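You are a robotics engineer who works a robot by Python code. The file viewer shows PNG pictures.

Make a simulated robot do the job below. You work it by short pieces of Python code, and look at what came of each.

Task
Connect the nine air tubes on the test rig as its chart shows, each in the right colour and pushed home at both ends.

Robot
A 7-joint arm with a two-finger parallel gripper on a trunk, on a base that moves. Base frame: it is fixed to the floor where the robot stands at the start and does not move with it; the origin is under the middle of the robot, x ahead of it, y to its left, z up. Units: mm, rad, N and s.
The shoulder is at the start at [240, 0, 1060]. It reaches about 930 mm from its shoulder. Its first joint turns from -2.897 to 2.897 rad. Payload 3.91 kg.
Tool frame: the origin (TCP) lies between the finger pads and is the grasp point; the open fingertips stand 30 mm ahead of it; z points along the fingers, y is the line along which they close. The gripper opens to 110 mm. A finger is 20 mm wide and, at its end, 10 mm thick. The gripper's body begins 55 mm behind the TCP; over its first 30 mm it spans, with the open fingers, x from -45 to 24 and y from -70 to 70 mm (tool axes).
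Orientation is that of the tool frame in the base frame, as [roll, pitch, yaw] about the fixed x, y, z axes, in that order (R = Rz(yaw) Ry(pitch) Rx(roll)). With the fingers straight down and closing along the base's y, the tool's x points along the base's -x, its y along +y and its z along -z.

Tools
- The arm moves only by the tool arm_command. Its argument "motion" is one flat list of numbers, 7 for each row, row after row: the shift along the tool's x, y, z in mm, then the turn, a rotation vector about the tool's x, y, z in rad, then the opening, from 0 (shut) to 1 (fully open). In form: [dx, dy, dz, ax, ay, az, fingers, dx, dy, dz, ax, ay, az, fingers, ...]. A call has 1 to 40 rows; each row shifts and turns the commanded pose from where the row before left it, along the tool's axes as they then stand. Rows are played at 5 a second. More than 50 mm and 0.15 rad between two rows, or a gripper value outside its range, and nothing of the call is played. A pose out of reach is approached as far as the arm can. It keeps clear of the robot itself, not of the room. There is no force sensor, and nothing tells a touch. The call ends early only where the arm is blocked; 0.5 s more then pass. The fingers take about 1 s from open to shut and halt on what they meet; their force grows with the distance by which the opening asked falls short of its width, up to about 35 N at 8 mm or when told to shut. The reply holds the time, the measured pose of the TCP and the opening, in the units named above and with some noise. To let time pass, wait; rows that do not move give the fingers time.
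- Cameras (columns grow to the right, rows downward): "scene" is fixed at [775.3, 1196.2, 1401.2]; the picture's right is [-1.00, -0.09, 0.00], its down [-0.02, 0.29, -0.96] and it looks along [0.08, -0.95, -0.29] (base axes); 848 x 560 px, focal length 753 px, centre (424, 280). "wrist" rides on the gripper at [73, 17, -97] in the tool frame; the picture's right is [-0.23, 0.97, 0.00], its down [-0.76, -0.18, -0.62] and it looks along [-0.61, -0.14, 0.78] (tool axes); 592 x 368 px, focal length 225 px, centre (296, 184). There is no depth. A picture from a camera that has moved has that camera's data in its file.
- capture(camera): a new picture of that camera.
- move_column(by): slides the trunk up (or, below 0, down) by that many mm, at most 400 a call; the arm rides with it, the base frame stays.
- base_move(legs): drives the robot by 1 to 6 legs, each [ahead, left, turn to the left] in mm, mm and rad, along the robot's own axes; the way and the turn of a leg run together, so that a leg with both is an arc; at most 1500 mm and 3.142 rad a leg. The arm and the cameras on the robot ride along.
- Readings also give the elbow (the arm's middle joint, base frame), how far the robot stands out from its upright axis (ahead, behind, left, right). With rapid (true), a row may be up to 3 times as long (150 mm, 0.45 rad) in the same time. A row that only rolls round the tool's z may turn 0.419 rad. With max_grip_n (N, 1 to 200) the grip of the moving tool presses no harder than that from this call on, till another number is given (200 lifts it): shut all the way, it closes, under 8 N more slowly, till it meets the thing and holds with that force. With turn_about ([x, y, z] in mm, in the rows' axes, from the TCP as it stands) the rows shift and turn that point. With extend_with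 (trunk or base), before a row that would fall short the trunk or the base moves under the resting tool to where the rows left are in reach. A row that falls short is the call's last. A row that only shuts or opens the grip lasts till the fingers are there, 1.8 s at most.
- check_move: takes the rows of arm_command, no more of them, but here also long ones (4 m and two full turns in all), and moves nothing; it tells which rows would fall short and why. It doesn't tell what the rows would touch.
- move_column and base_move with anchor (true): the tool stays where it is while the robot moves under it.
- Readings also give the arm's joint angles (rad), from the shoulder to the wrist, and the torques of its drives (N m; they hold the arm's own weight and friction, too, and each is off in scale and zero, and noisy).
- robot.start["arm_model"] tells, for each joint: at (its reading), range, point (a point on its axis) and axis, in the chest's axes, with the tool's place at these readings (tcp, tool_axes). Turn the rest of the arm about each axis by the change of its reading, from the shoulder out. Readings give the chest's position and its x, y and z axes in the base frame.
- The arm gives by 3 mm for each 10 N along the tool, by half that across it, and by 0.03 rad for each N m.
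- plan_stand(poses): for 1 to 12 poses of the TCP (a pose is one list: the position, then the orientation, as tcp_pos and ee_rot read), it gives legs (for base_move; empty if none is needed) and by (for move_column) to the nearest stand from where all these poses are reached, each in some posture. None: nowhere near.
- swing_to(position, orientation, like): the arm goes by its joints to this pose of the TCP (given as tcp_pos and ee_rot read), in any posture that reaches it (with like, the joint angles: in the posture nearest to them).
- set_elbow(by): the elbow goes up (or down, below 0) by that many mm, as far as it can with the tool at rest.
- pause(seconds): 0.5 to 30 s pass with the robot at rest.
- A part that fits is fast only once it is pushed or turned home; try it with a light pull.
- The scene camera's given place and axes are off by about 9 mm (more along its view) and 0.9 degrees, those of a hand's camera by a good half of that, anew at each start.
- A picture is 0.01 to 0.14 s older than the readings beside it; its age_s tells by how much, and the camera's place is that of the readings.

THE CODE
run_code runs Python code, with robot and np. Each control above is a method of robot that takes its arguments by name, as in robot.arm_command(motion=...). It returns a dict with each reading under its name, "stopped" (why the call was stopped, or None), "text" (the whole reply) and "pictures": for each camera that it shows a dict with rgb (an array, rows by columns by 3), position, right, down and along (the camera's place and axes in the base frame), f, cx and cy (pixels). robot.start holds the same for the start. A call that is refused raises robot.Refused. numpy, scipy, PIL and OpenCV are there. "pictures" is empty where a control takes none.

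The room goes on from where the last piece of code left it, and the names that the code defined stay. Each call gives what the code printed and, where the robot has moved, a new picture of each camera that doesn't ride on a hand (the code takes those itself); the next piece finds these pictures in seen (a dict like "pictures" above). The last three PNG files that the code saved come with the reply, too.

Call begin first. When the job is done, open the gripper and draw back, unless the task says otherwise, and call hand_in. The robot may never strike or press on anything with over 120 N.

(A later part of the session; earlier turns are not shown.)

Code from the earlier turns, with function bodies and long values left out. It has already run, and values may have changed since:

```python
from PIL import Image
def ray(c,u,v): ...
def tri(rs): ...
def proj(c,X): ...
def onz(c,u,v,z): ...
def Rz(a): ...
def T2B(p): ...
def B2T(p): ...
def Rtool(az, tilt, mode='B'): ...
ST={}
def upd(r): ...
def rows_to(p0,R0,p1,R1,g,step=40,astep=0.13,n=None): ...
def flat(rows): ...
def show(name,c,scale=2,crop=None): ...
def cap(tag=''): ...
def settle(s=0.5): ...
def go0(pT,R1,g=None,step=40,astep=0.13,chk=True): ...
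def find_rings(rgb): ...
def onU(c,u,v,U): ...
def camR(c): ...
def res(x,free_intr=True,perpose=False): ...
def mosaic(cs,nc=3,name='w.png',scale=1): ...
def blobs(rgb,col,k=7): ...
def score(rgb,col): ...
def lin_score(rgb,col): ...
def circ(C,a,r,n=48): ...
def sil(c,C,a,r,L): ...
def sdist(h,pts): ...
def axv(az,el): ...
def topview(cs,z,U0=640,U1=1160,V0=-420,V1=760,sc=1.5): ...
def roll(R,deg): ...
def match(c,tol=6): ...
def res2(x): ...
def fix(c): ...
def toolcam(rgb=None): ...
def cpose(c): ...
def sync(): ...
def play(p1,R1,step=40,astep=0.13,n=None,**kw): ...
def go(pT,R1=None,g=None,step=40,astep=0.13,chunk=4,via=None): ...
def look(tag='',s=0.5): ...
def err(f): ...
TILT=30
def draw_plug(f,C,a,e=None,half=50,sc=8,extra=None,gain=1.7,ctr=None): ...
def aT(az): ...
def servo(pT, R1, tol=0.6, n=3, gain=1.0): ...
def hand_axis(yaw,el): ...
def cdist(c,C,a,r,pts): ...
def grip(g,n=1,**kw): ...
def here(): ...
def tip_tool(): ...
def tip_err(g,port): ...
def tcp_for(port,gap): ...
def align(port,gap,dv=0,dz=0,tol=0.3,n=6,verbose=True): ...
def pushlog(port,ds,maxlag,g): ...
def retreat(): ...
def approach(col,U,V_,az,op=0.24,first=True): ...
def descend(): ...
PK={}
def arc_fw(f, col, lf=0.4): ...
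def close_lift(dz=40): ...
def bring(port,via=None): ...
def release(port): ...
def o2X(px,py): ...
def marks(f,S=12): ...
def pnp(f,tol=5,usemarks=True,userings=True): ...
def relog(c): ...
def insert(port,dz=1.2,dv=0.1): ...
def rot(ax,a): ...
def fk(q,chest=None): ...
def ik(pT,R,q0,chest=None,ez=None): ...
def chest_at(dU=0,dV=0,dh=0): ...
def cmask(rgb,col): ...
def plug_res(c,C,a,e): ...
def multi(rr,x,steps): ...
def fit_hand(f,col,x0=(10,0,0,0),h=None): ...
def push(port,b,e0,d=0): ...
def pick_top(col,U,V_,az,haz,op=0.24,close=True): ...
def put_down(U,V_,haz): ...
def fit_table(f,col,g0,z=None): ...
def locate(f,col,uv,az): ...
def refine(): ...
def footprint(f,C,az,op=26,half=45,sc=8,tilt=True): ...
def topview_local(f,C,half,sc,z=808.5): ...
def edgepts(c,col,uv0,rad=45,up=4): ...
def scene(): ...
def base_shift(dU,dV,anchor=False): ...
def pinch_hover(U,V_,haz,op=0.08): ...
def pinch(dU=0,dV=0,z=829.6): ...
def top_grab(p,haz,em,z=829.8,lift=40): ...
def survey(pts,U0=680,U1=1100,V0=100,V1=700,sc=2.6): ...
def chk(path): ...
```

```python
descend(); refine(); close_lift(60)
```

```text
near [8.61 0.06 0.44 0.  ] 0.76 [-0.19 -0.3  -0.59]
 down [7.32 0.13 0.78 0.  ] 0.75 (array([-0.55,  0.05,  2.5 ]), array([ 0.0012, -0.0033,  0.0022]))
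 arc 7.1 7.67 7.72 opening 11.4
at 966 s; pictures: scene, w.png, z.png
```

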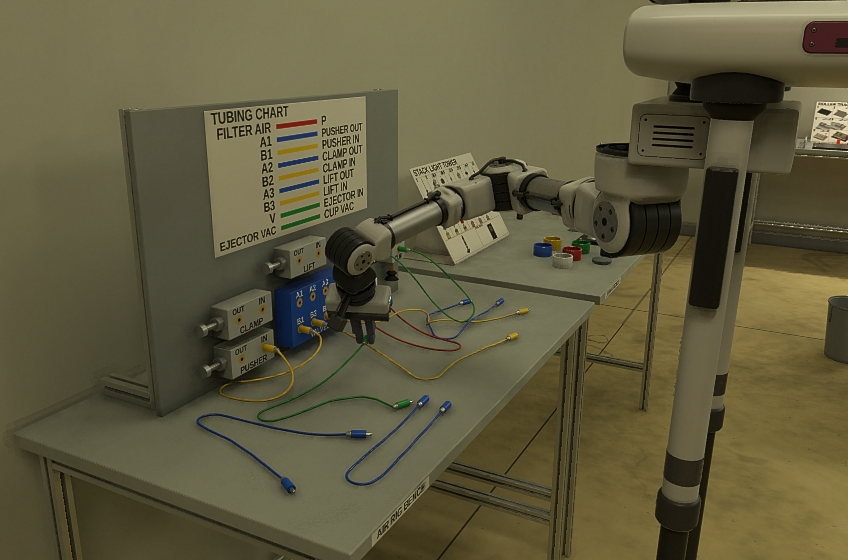

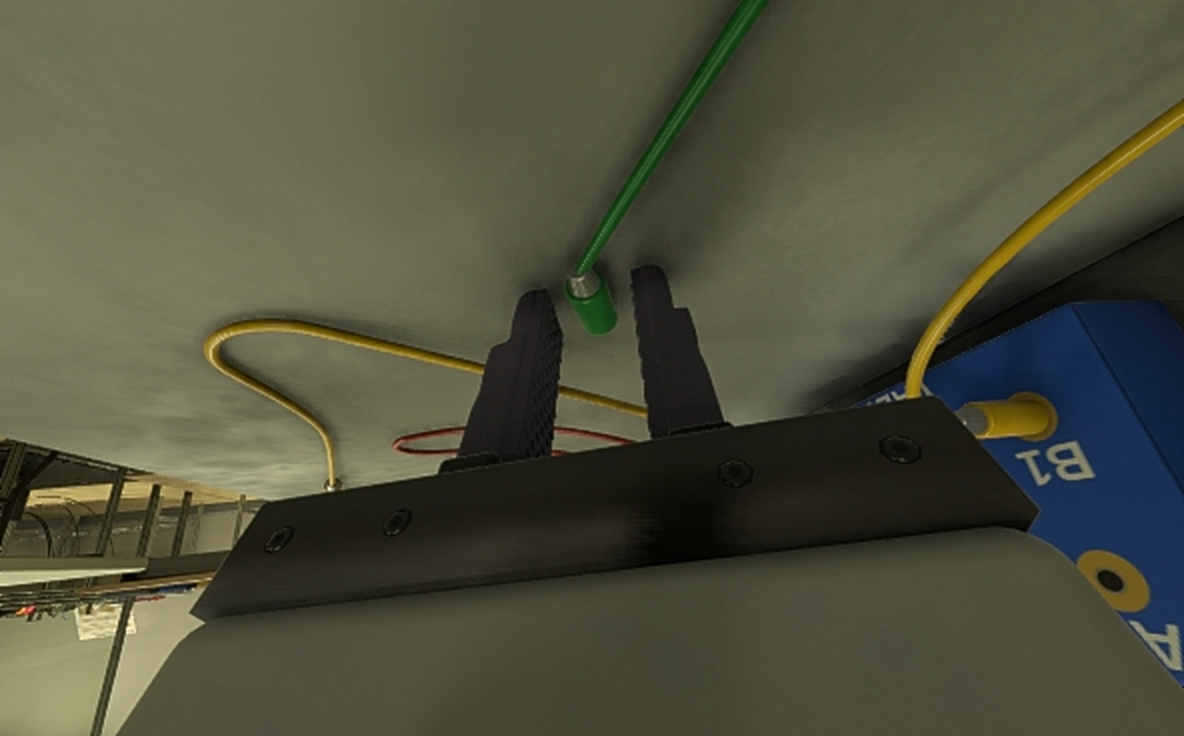

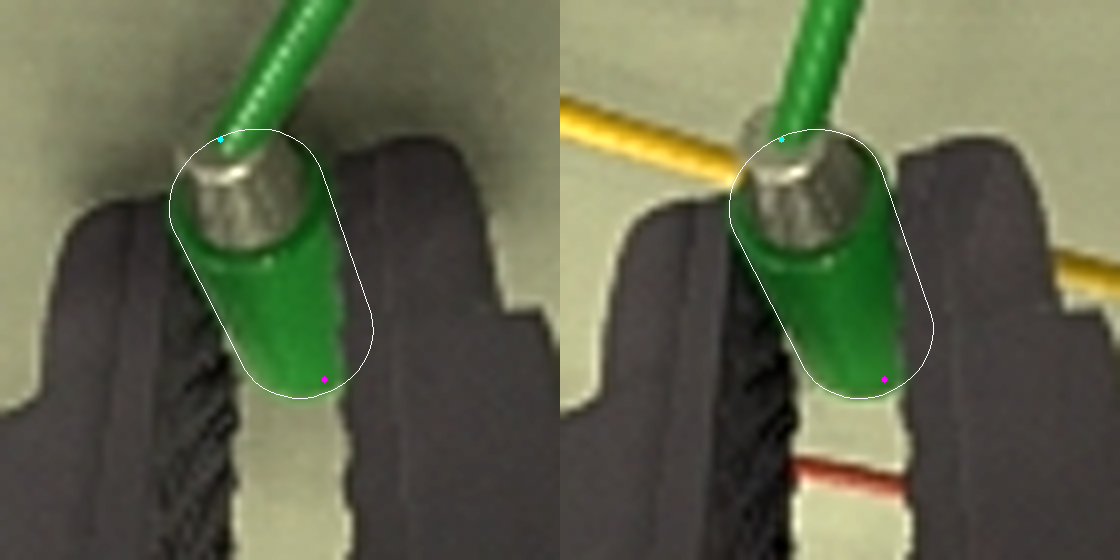

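```python
g=bring('V',via=[([945,200,935],-40),([975,121,940],0)])
```

```text
bring 34 0.052 ['A1', 'A2', 'A3', 'LI_OUT'] [-12.36  -0.31  -0.88] [578.8, -306.8, 1193.6] [1.159, 1.698, -1.794, 1.775, 1.281, -0.92, 0.773]
at 973 s; pictures: scene, w.png
```

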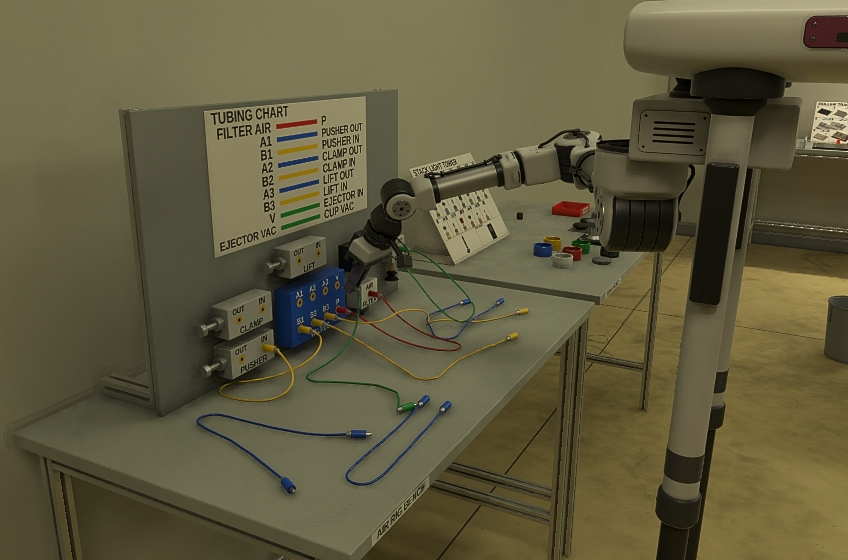

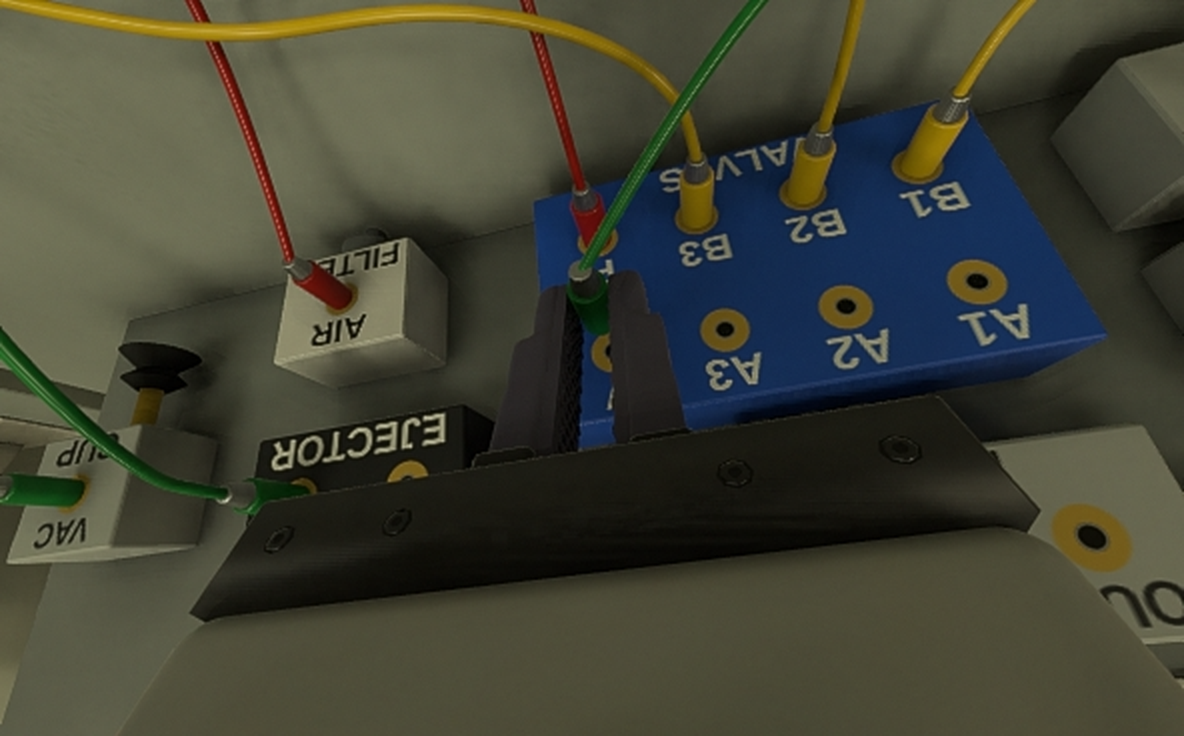

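```python
insert('V',dz=1.5); release('V')
```

```text
start [-3.61  0.48  1.15] 34
 depth/lag -1.3/-0.3 0.2/0.2 1.5/0.9 2.5/1.9 3.9/2.5 4.9/3.5 5.7/4.7 8.9/3.5 10.0/4.3 10.1/6.3 [10.07  0.06  1.89]
 pull [9.96 0.07 2.02] [ 0.0021 -0.0052  0.0022]
 reseat [10.06  0.06  1.9 ]
at 995 s; pictures: scene, z.png, w.png
```

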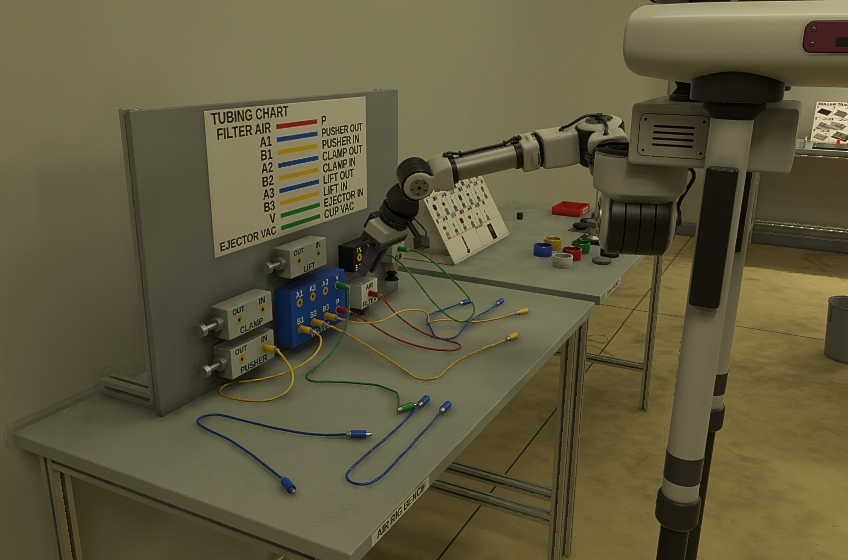

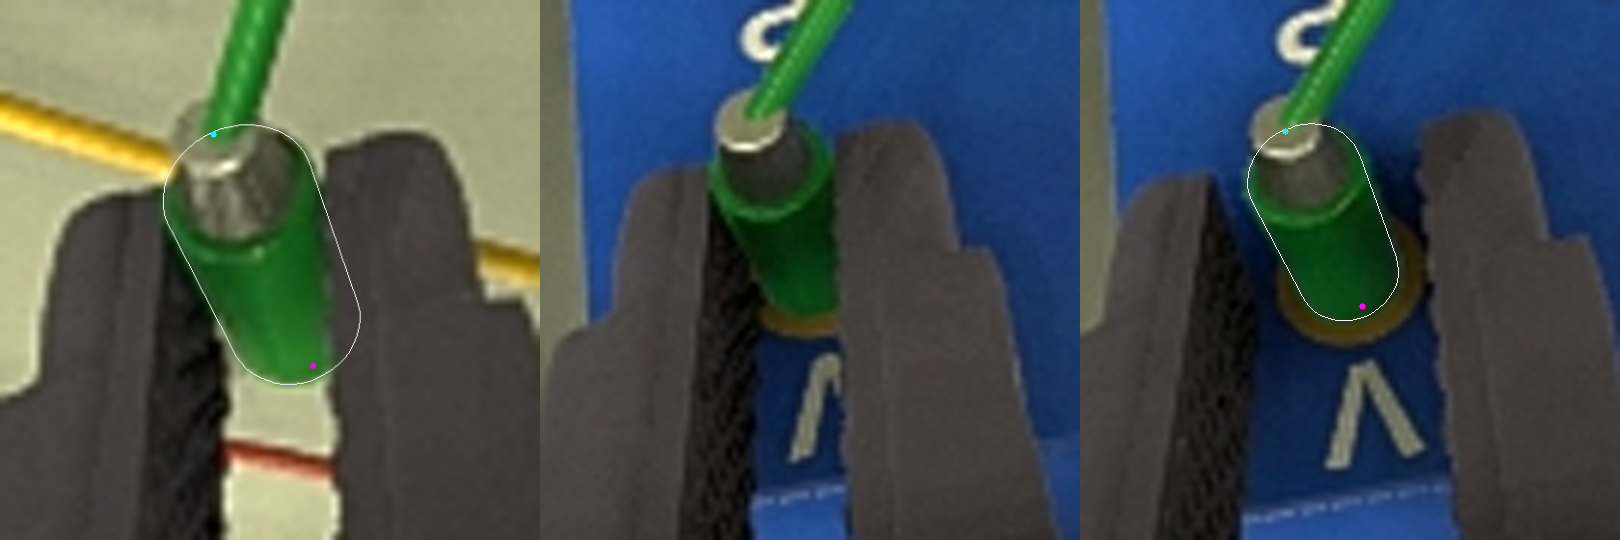

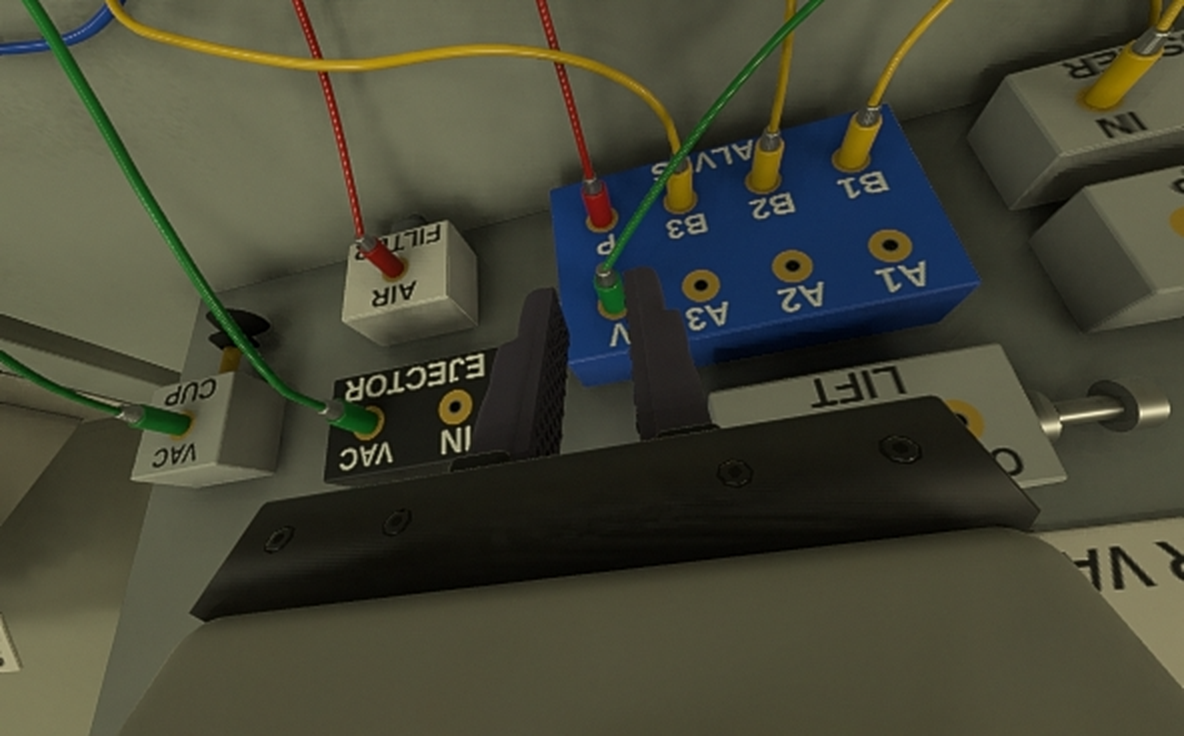

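```python
go([930,200,1020],Rtool(0,5))
fs=survey([[850,340,1000],[930,220,1020],[850,100,1010],[930,-20,1030],[870,-120,1020]],U0=690,U1=1110,V0=-300,V1=480,sc=1.9)
```

```text
at 1006 s; pictures: scene, top.png
```

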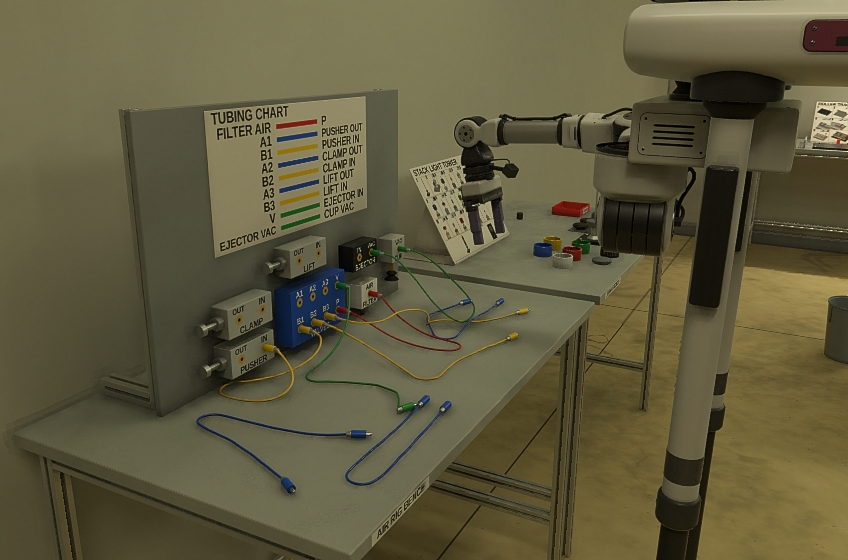

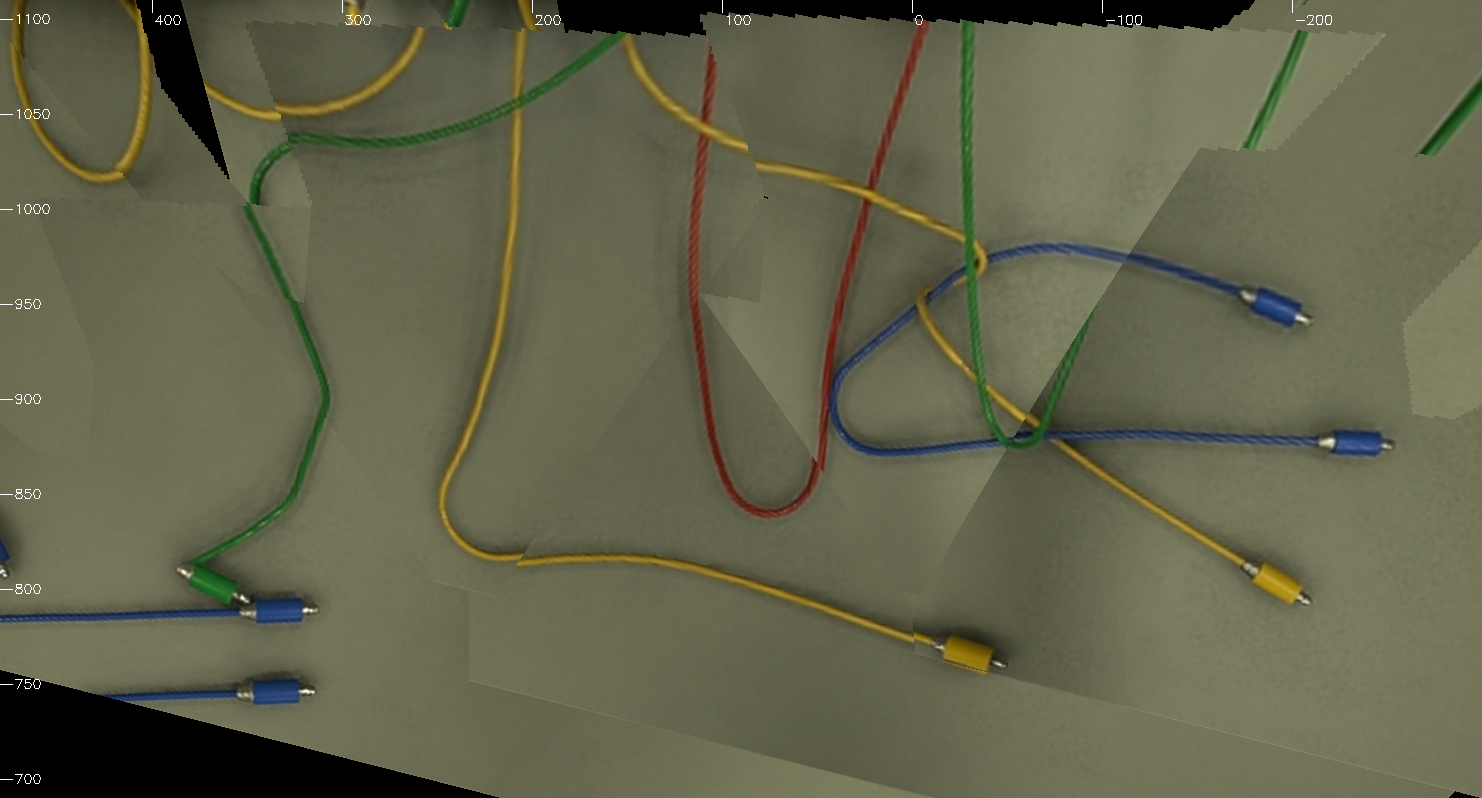

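```python
go([850,330,960],Rtool(-20,0),g=0.1)
print(chk([([770,240,920],Rtool(-50,TILT)),([770,210,880],Rtool(-90,TILT)),([770,210,828],Rtool(-90,TILT))]))
f=pinch_hover(836,344,-56,op=0.1)
```

```text
would fall short: row 2, 3 (row 2: joint 4 at its end (1 is at the shoulder); short by 33.0 mm and 0.192 rad; another posture of the arm reaches the last pose; with extend_with the robot looks for a place from which the rows are in reach)
[0.827, 1.721, -1.946, 2.206, 1.47, -1.187, 2.367] [692.6, -270.2, 1192.3]
at 1014 s; pictures: scene, z.png
```

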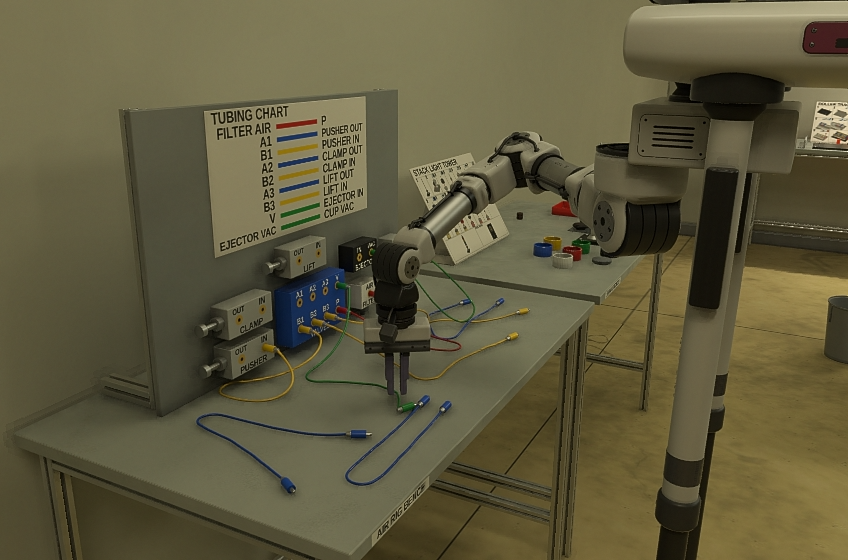

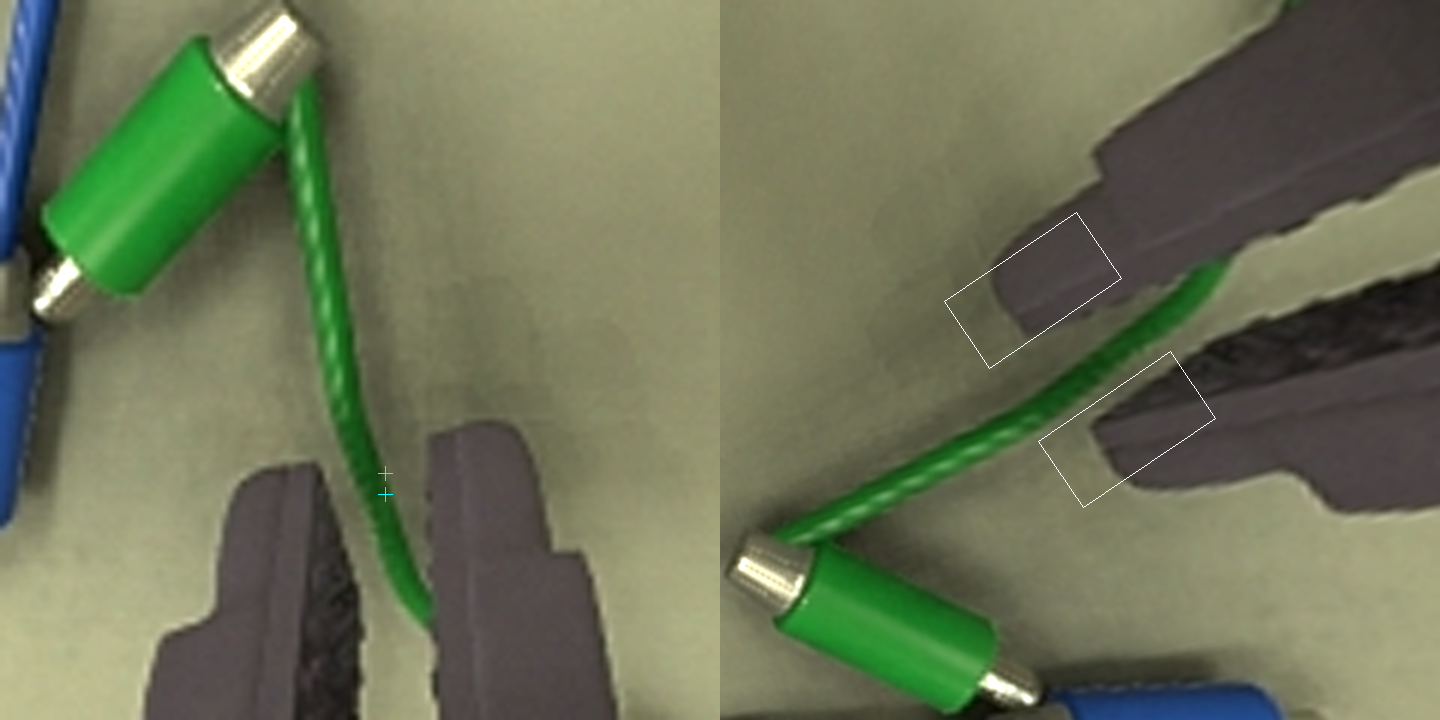

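```python
def pinch2(dU=0,dV=0,z=829.4,lift=30):
    p=PK['pinch']+[dU,dV]
    if dU or dV: go(np.r_[p,846]-PK['em'])
    go(np.r_[p,z]-PK['em'],step=8);grip(0.05);grip(0.0,3);settle()
    go(here()+[0,0,lift],step=10);f=look();print('pinch',ST['r']['opening']);return f
def lay_hang(U,V_,haz,paz):
    # pinch point ends at U,V; the hanging plug is laid pointing paz
    d=aT(paz)[:2]*39
    go([U+d[0],V_+d[1],900],Rtool(haz,0),step=15,astep=0.1);f=look();ez=err(f)[0][2]
    go([U+d[0],V_+d[1],876-ez],step=8)
    for th in (25,50,70,88):
        t=np.radians(th);s=1-np.sin(t);go([U+d[0]*s,V_+d[1]*s,834+40*np.cos(t)-ez],step=8)
    go(np.r_[here()[:2],831.5-ez]);f=look();show('a.png',f);grip(0.1,3);go(here()+[0,0,60],step=15)
f=pinch2(-1.7,-1.2)
go([845,370,895],Rtool(-30,0),step=15,astep=0.1)
go([865,385,900],Rtool(30,0),step=15,astep=0.1)
f=look();show('w.png',f);print(ST['r']['opening'])
```

```text
pinch 2.7
2.5
at 1025 s; pictures: scene, w.png
```

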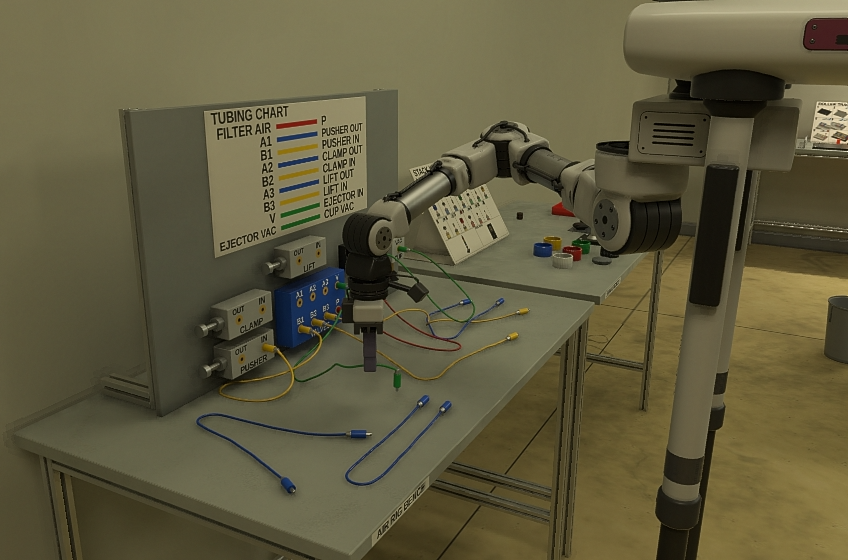

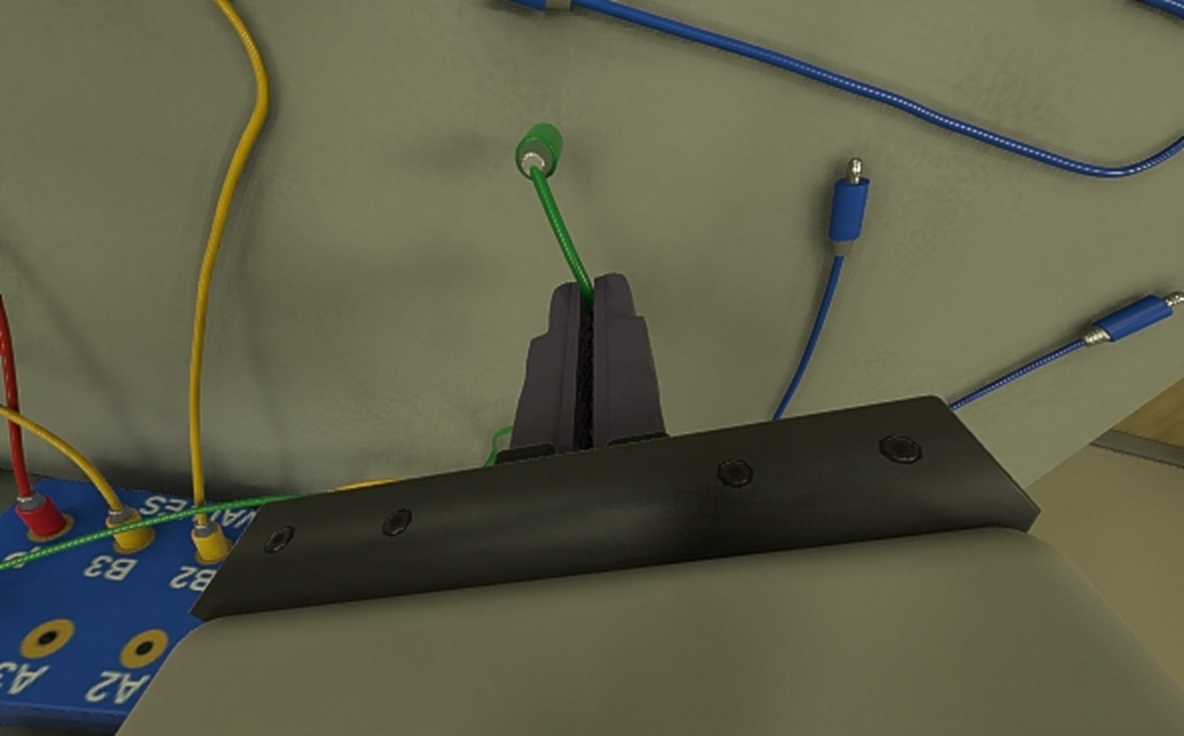

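```python
lay_hang(880,375,70,-75)
go([890,345,930],Rtool(0,15),g=0.24)
go([880,345,930],Rtool(-60,TILT));f=look();show('w.png',f)
x=None
Image.fromarray(topview_local(f,[880,320],100,4)).save('z.png')
```

```text
at 1043 s; pictures: scene, a.png, w.png, z.png
```

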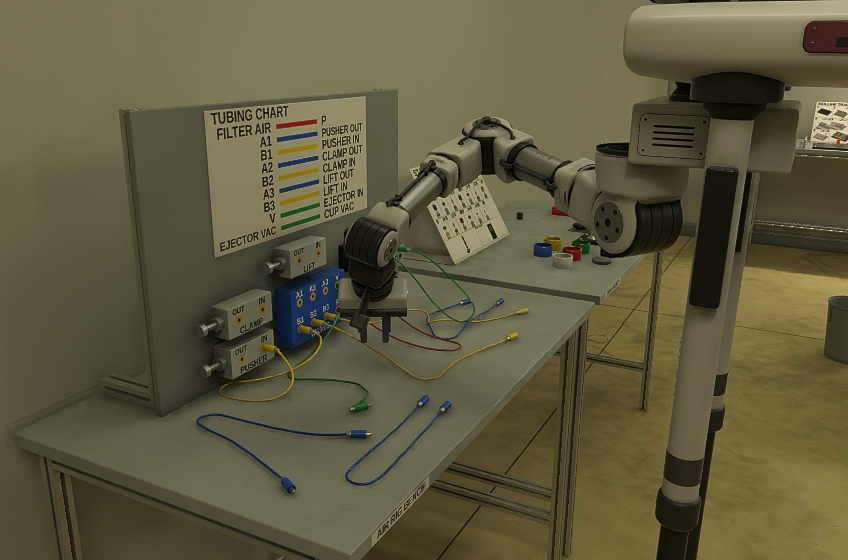

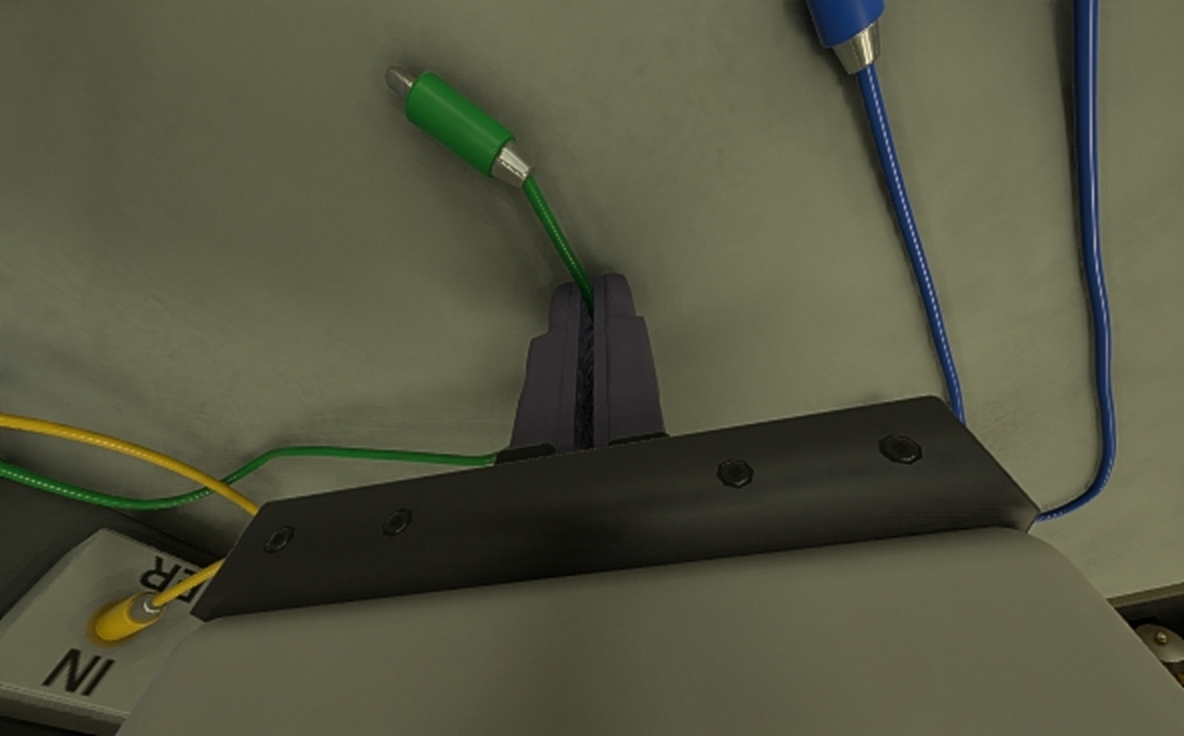

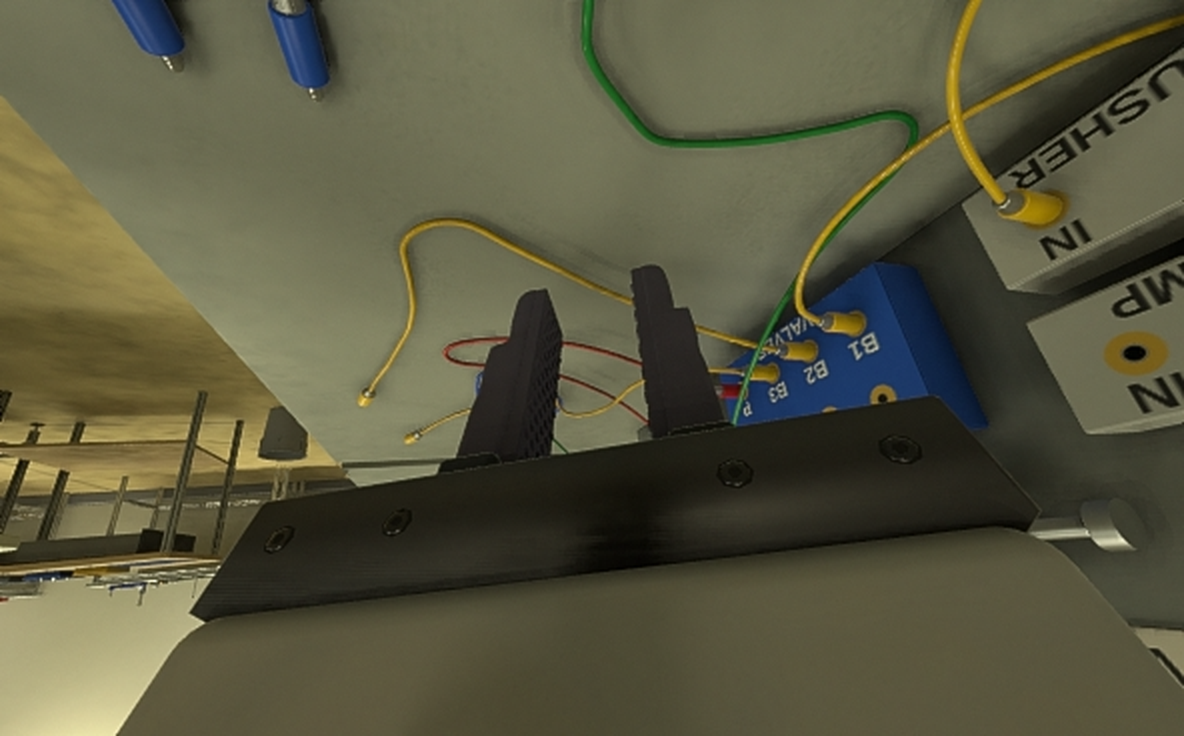

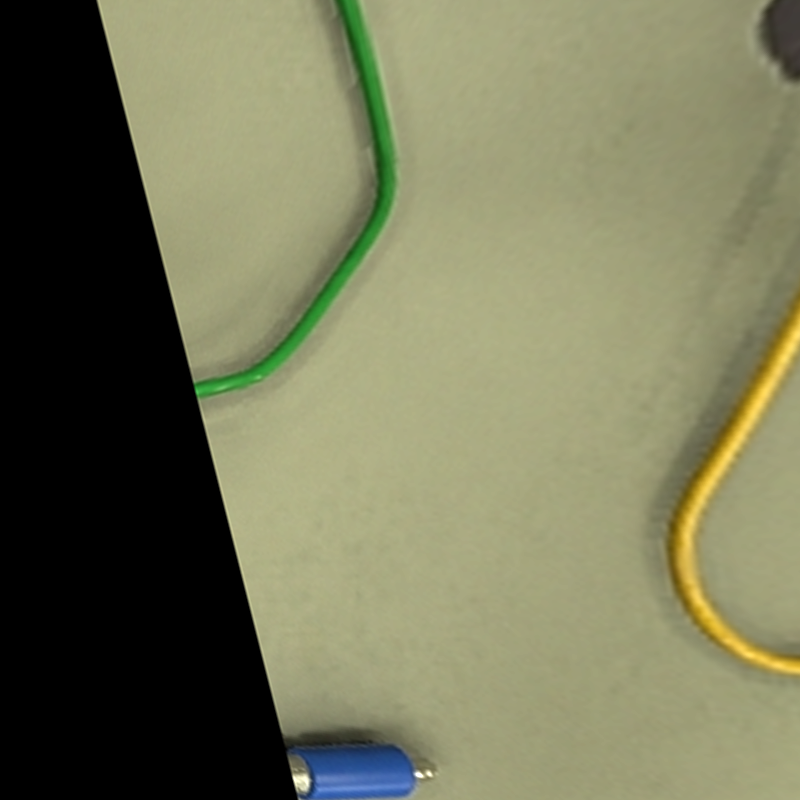

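```python
go([880,385,920],Rtool(0,0));f=look();show('w.png',f)
Image.fromarray(topview_local(f,[860,385],70,6)).save('z.png')
```

```text
at 1047 s; pictures: scene, w.png, z.png
```

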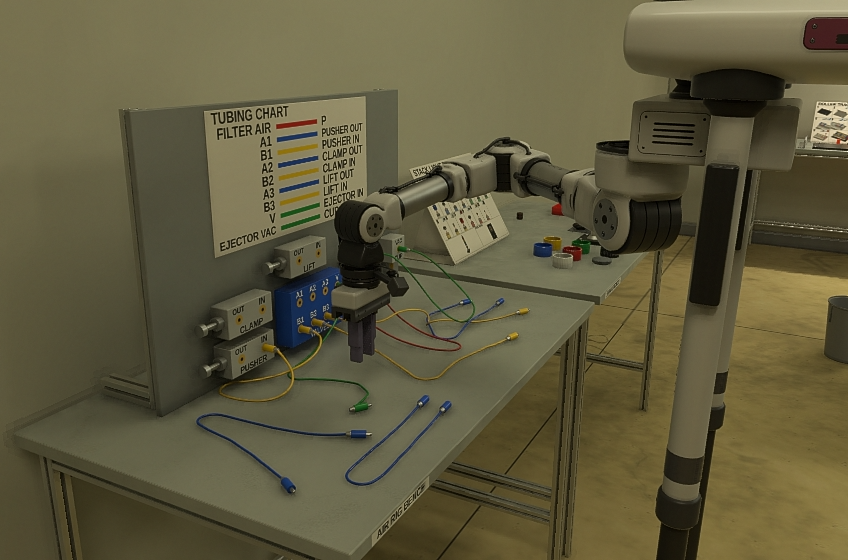

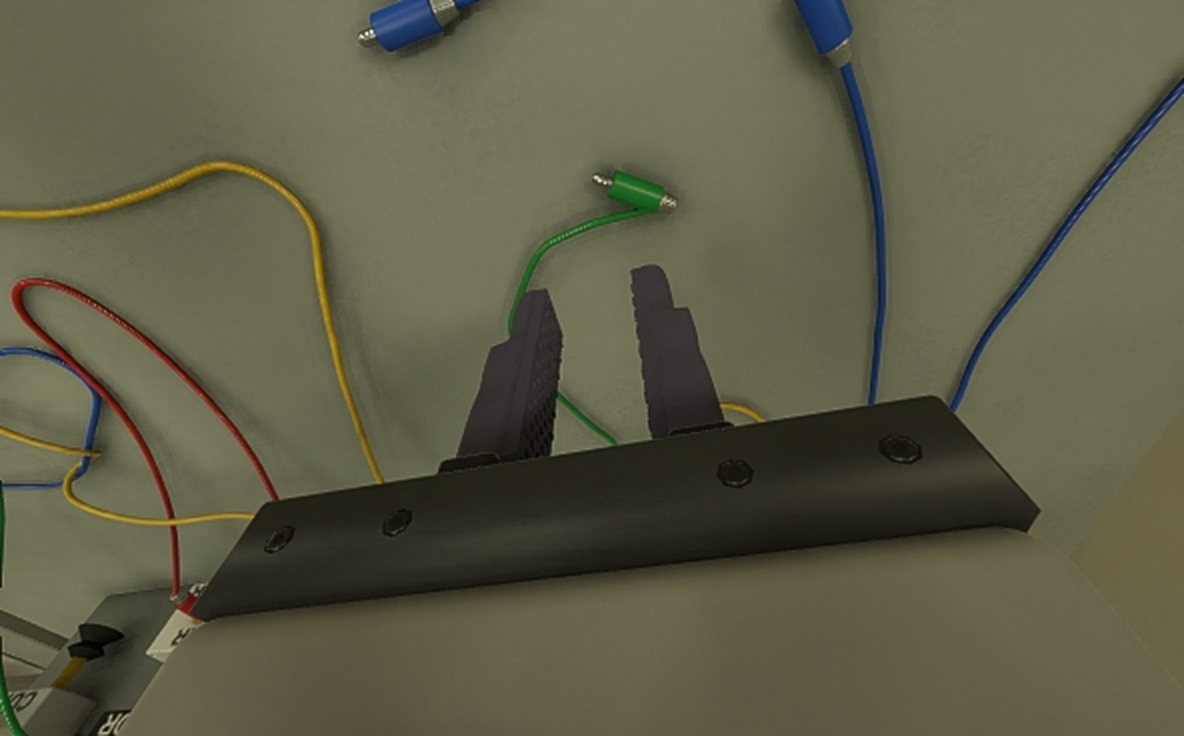

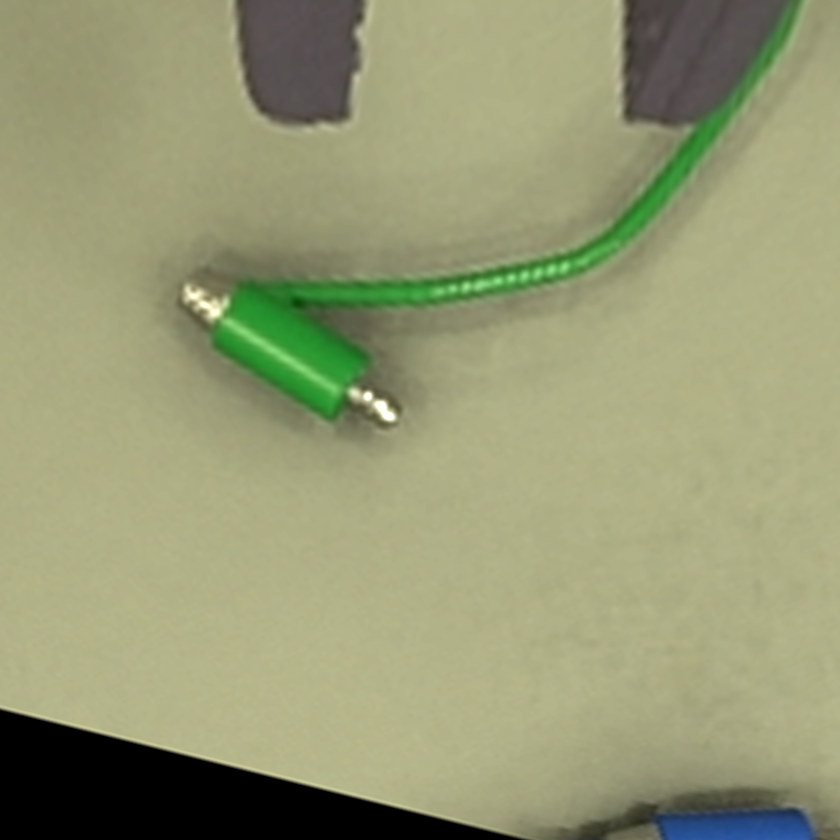

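```python
go([884,372,900],Rtool(-50,0),g=0.1)
f=pinch_hover(884,370,-76,op=0.1)
```

```text
[0.764, 1.515, -1.843, 2.018, 1.401, -1.356, 2.623] [711.3, -259.9, 1131.6]
at 1052 s; pictures: scene, z.png
```

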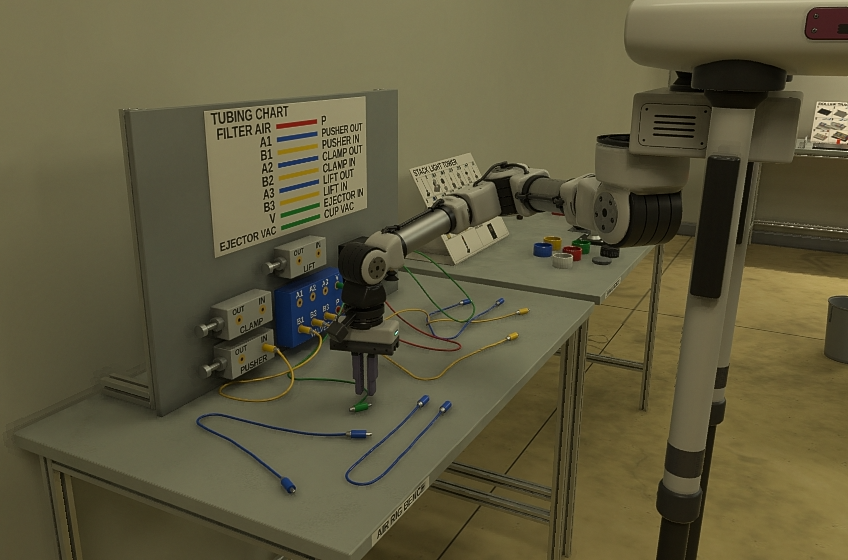

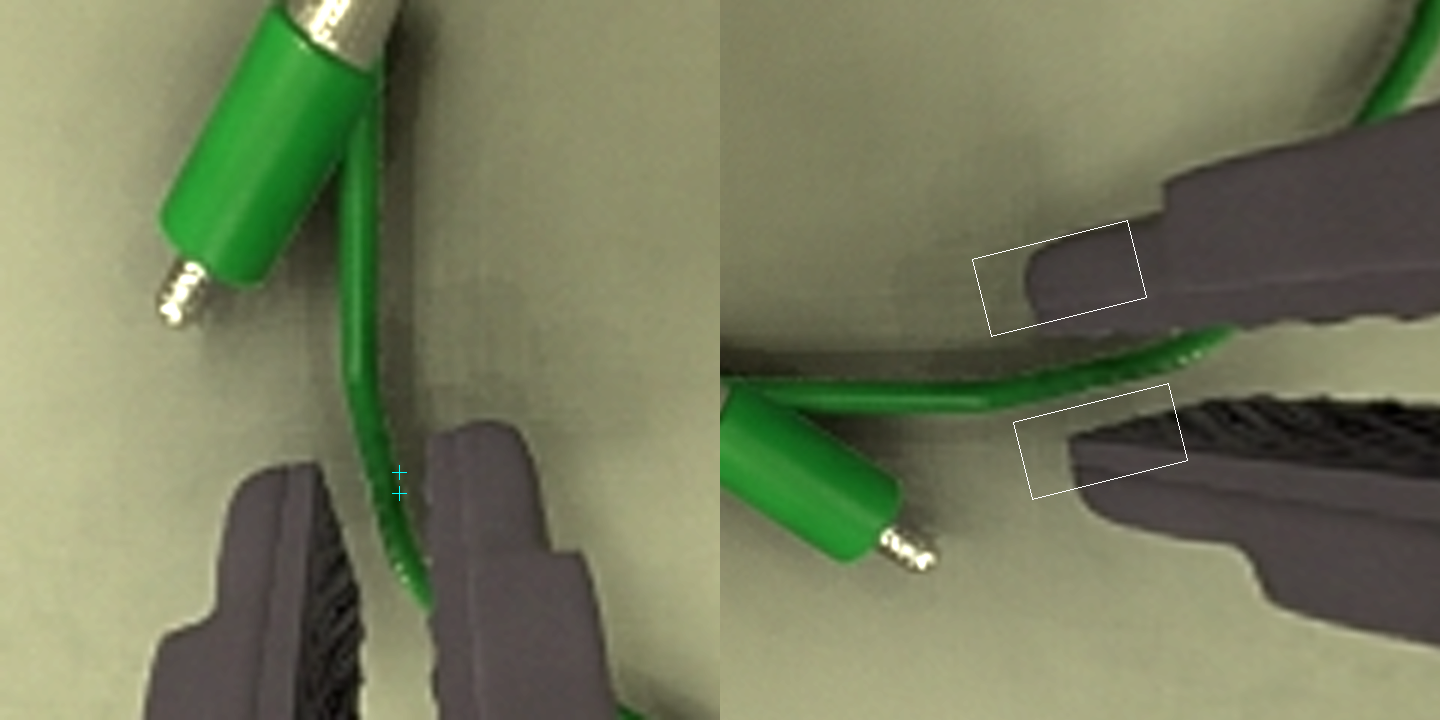

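```python
f=pinch2(-2,-0.4,lift=50);show('b.png',f)
lay_hang(868,345,-72,100)
go([870,385,920],Rtool(0,0),g=0.24);f=look();show('w.png',f)
Image.fromarray(topview_local(f,[860,400],70,6)).save('z.png')
```

```text
pinch 2.8
at 1073 s; pictures: scene, a.png, w.png, z.png
```

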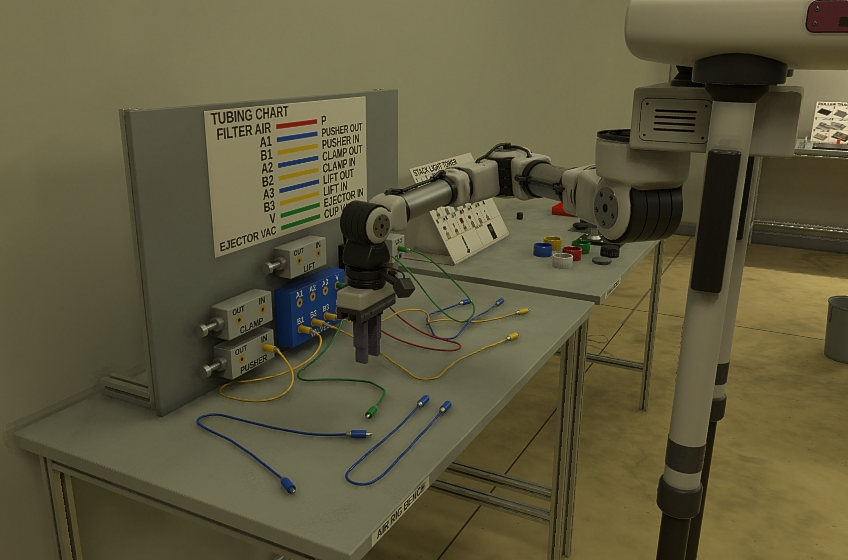

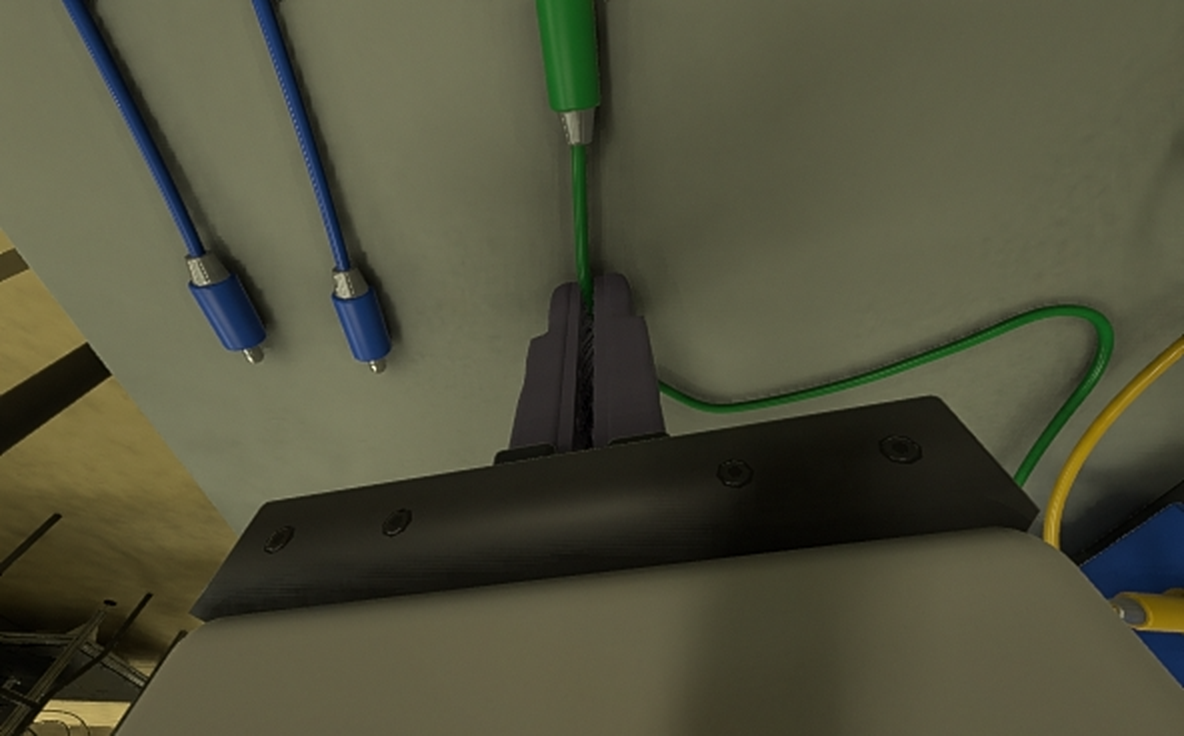

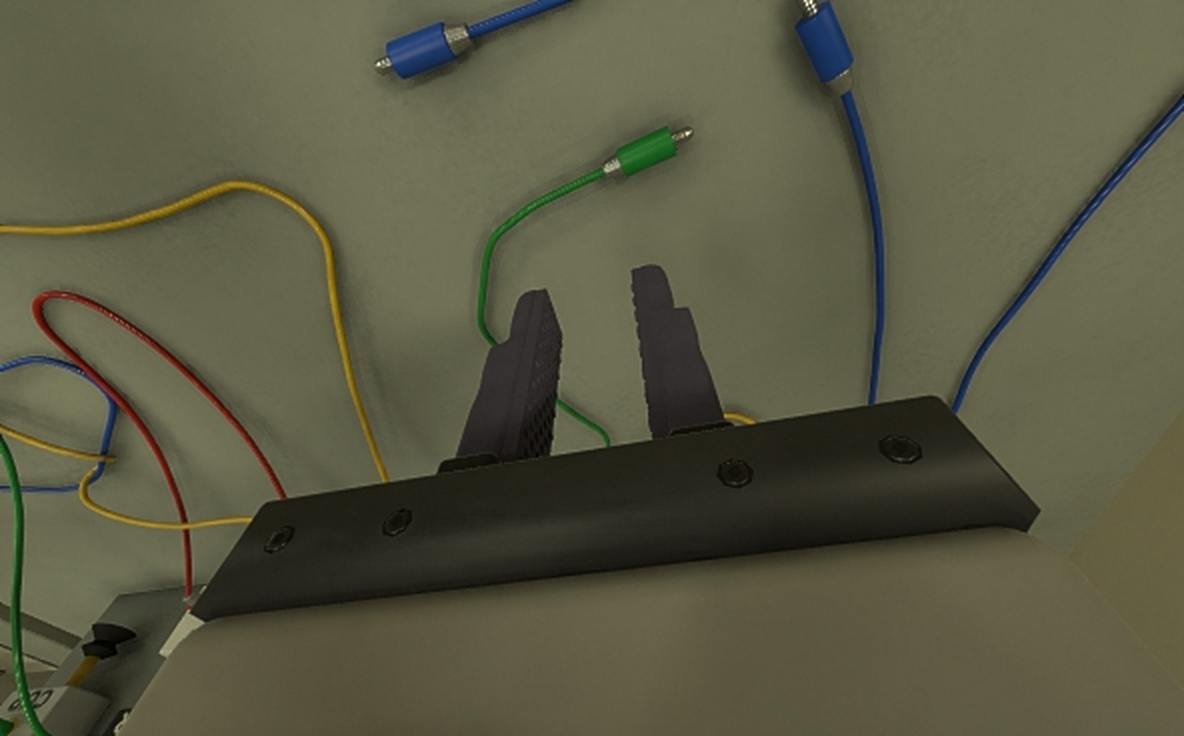

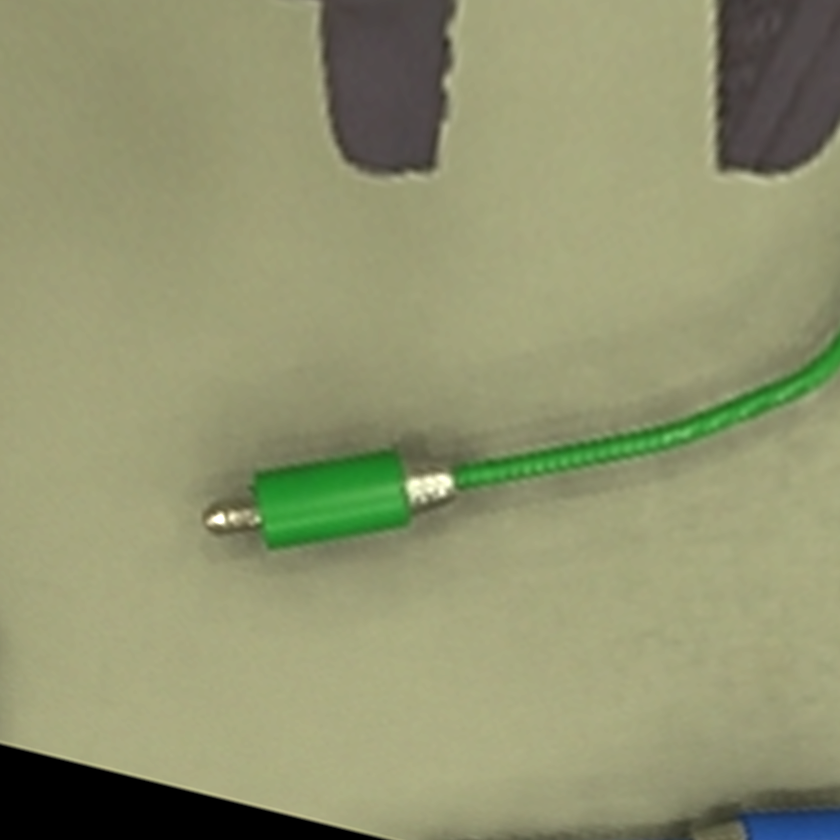

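```python
print(chk([([860,400,920],Rtool(50,20)),([848,405,880],Rtool(99,TILT)),([848,405,828],Rtool(99,TILT))]))
go([860,400,920],Rtool(50,20))
approach('g',846,415,99)
```

```text
every row is in reach
 hover [846.6 411.8  99.6   0. ] 0.8 [0.997, 1.422, -1.801, 2.136, 1.625, -1.021, -0.637] [636.7, -290.2, 1103.9]
 low [846.  411.4  99.6   0. ] 0.77 [-1.82  0.49 -0.35]
at 1080 s; pictures: scene, z.png, w.png
```

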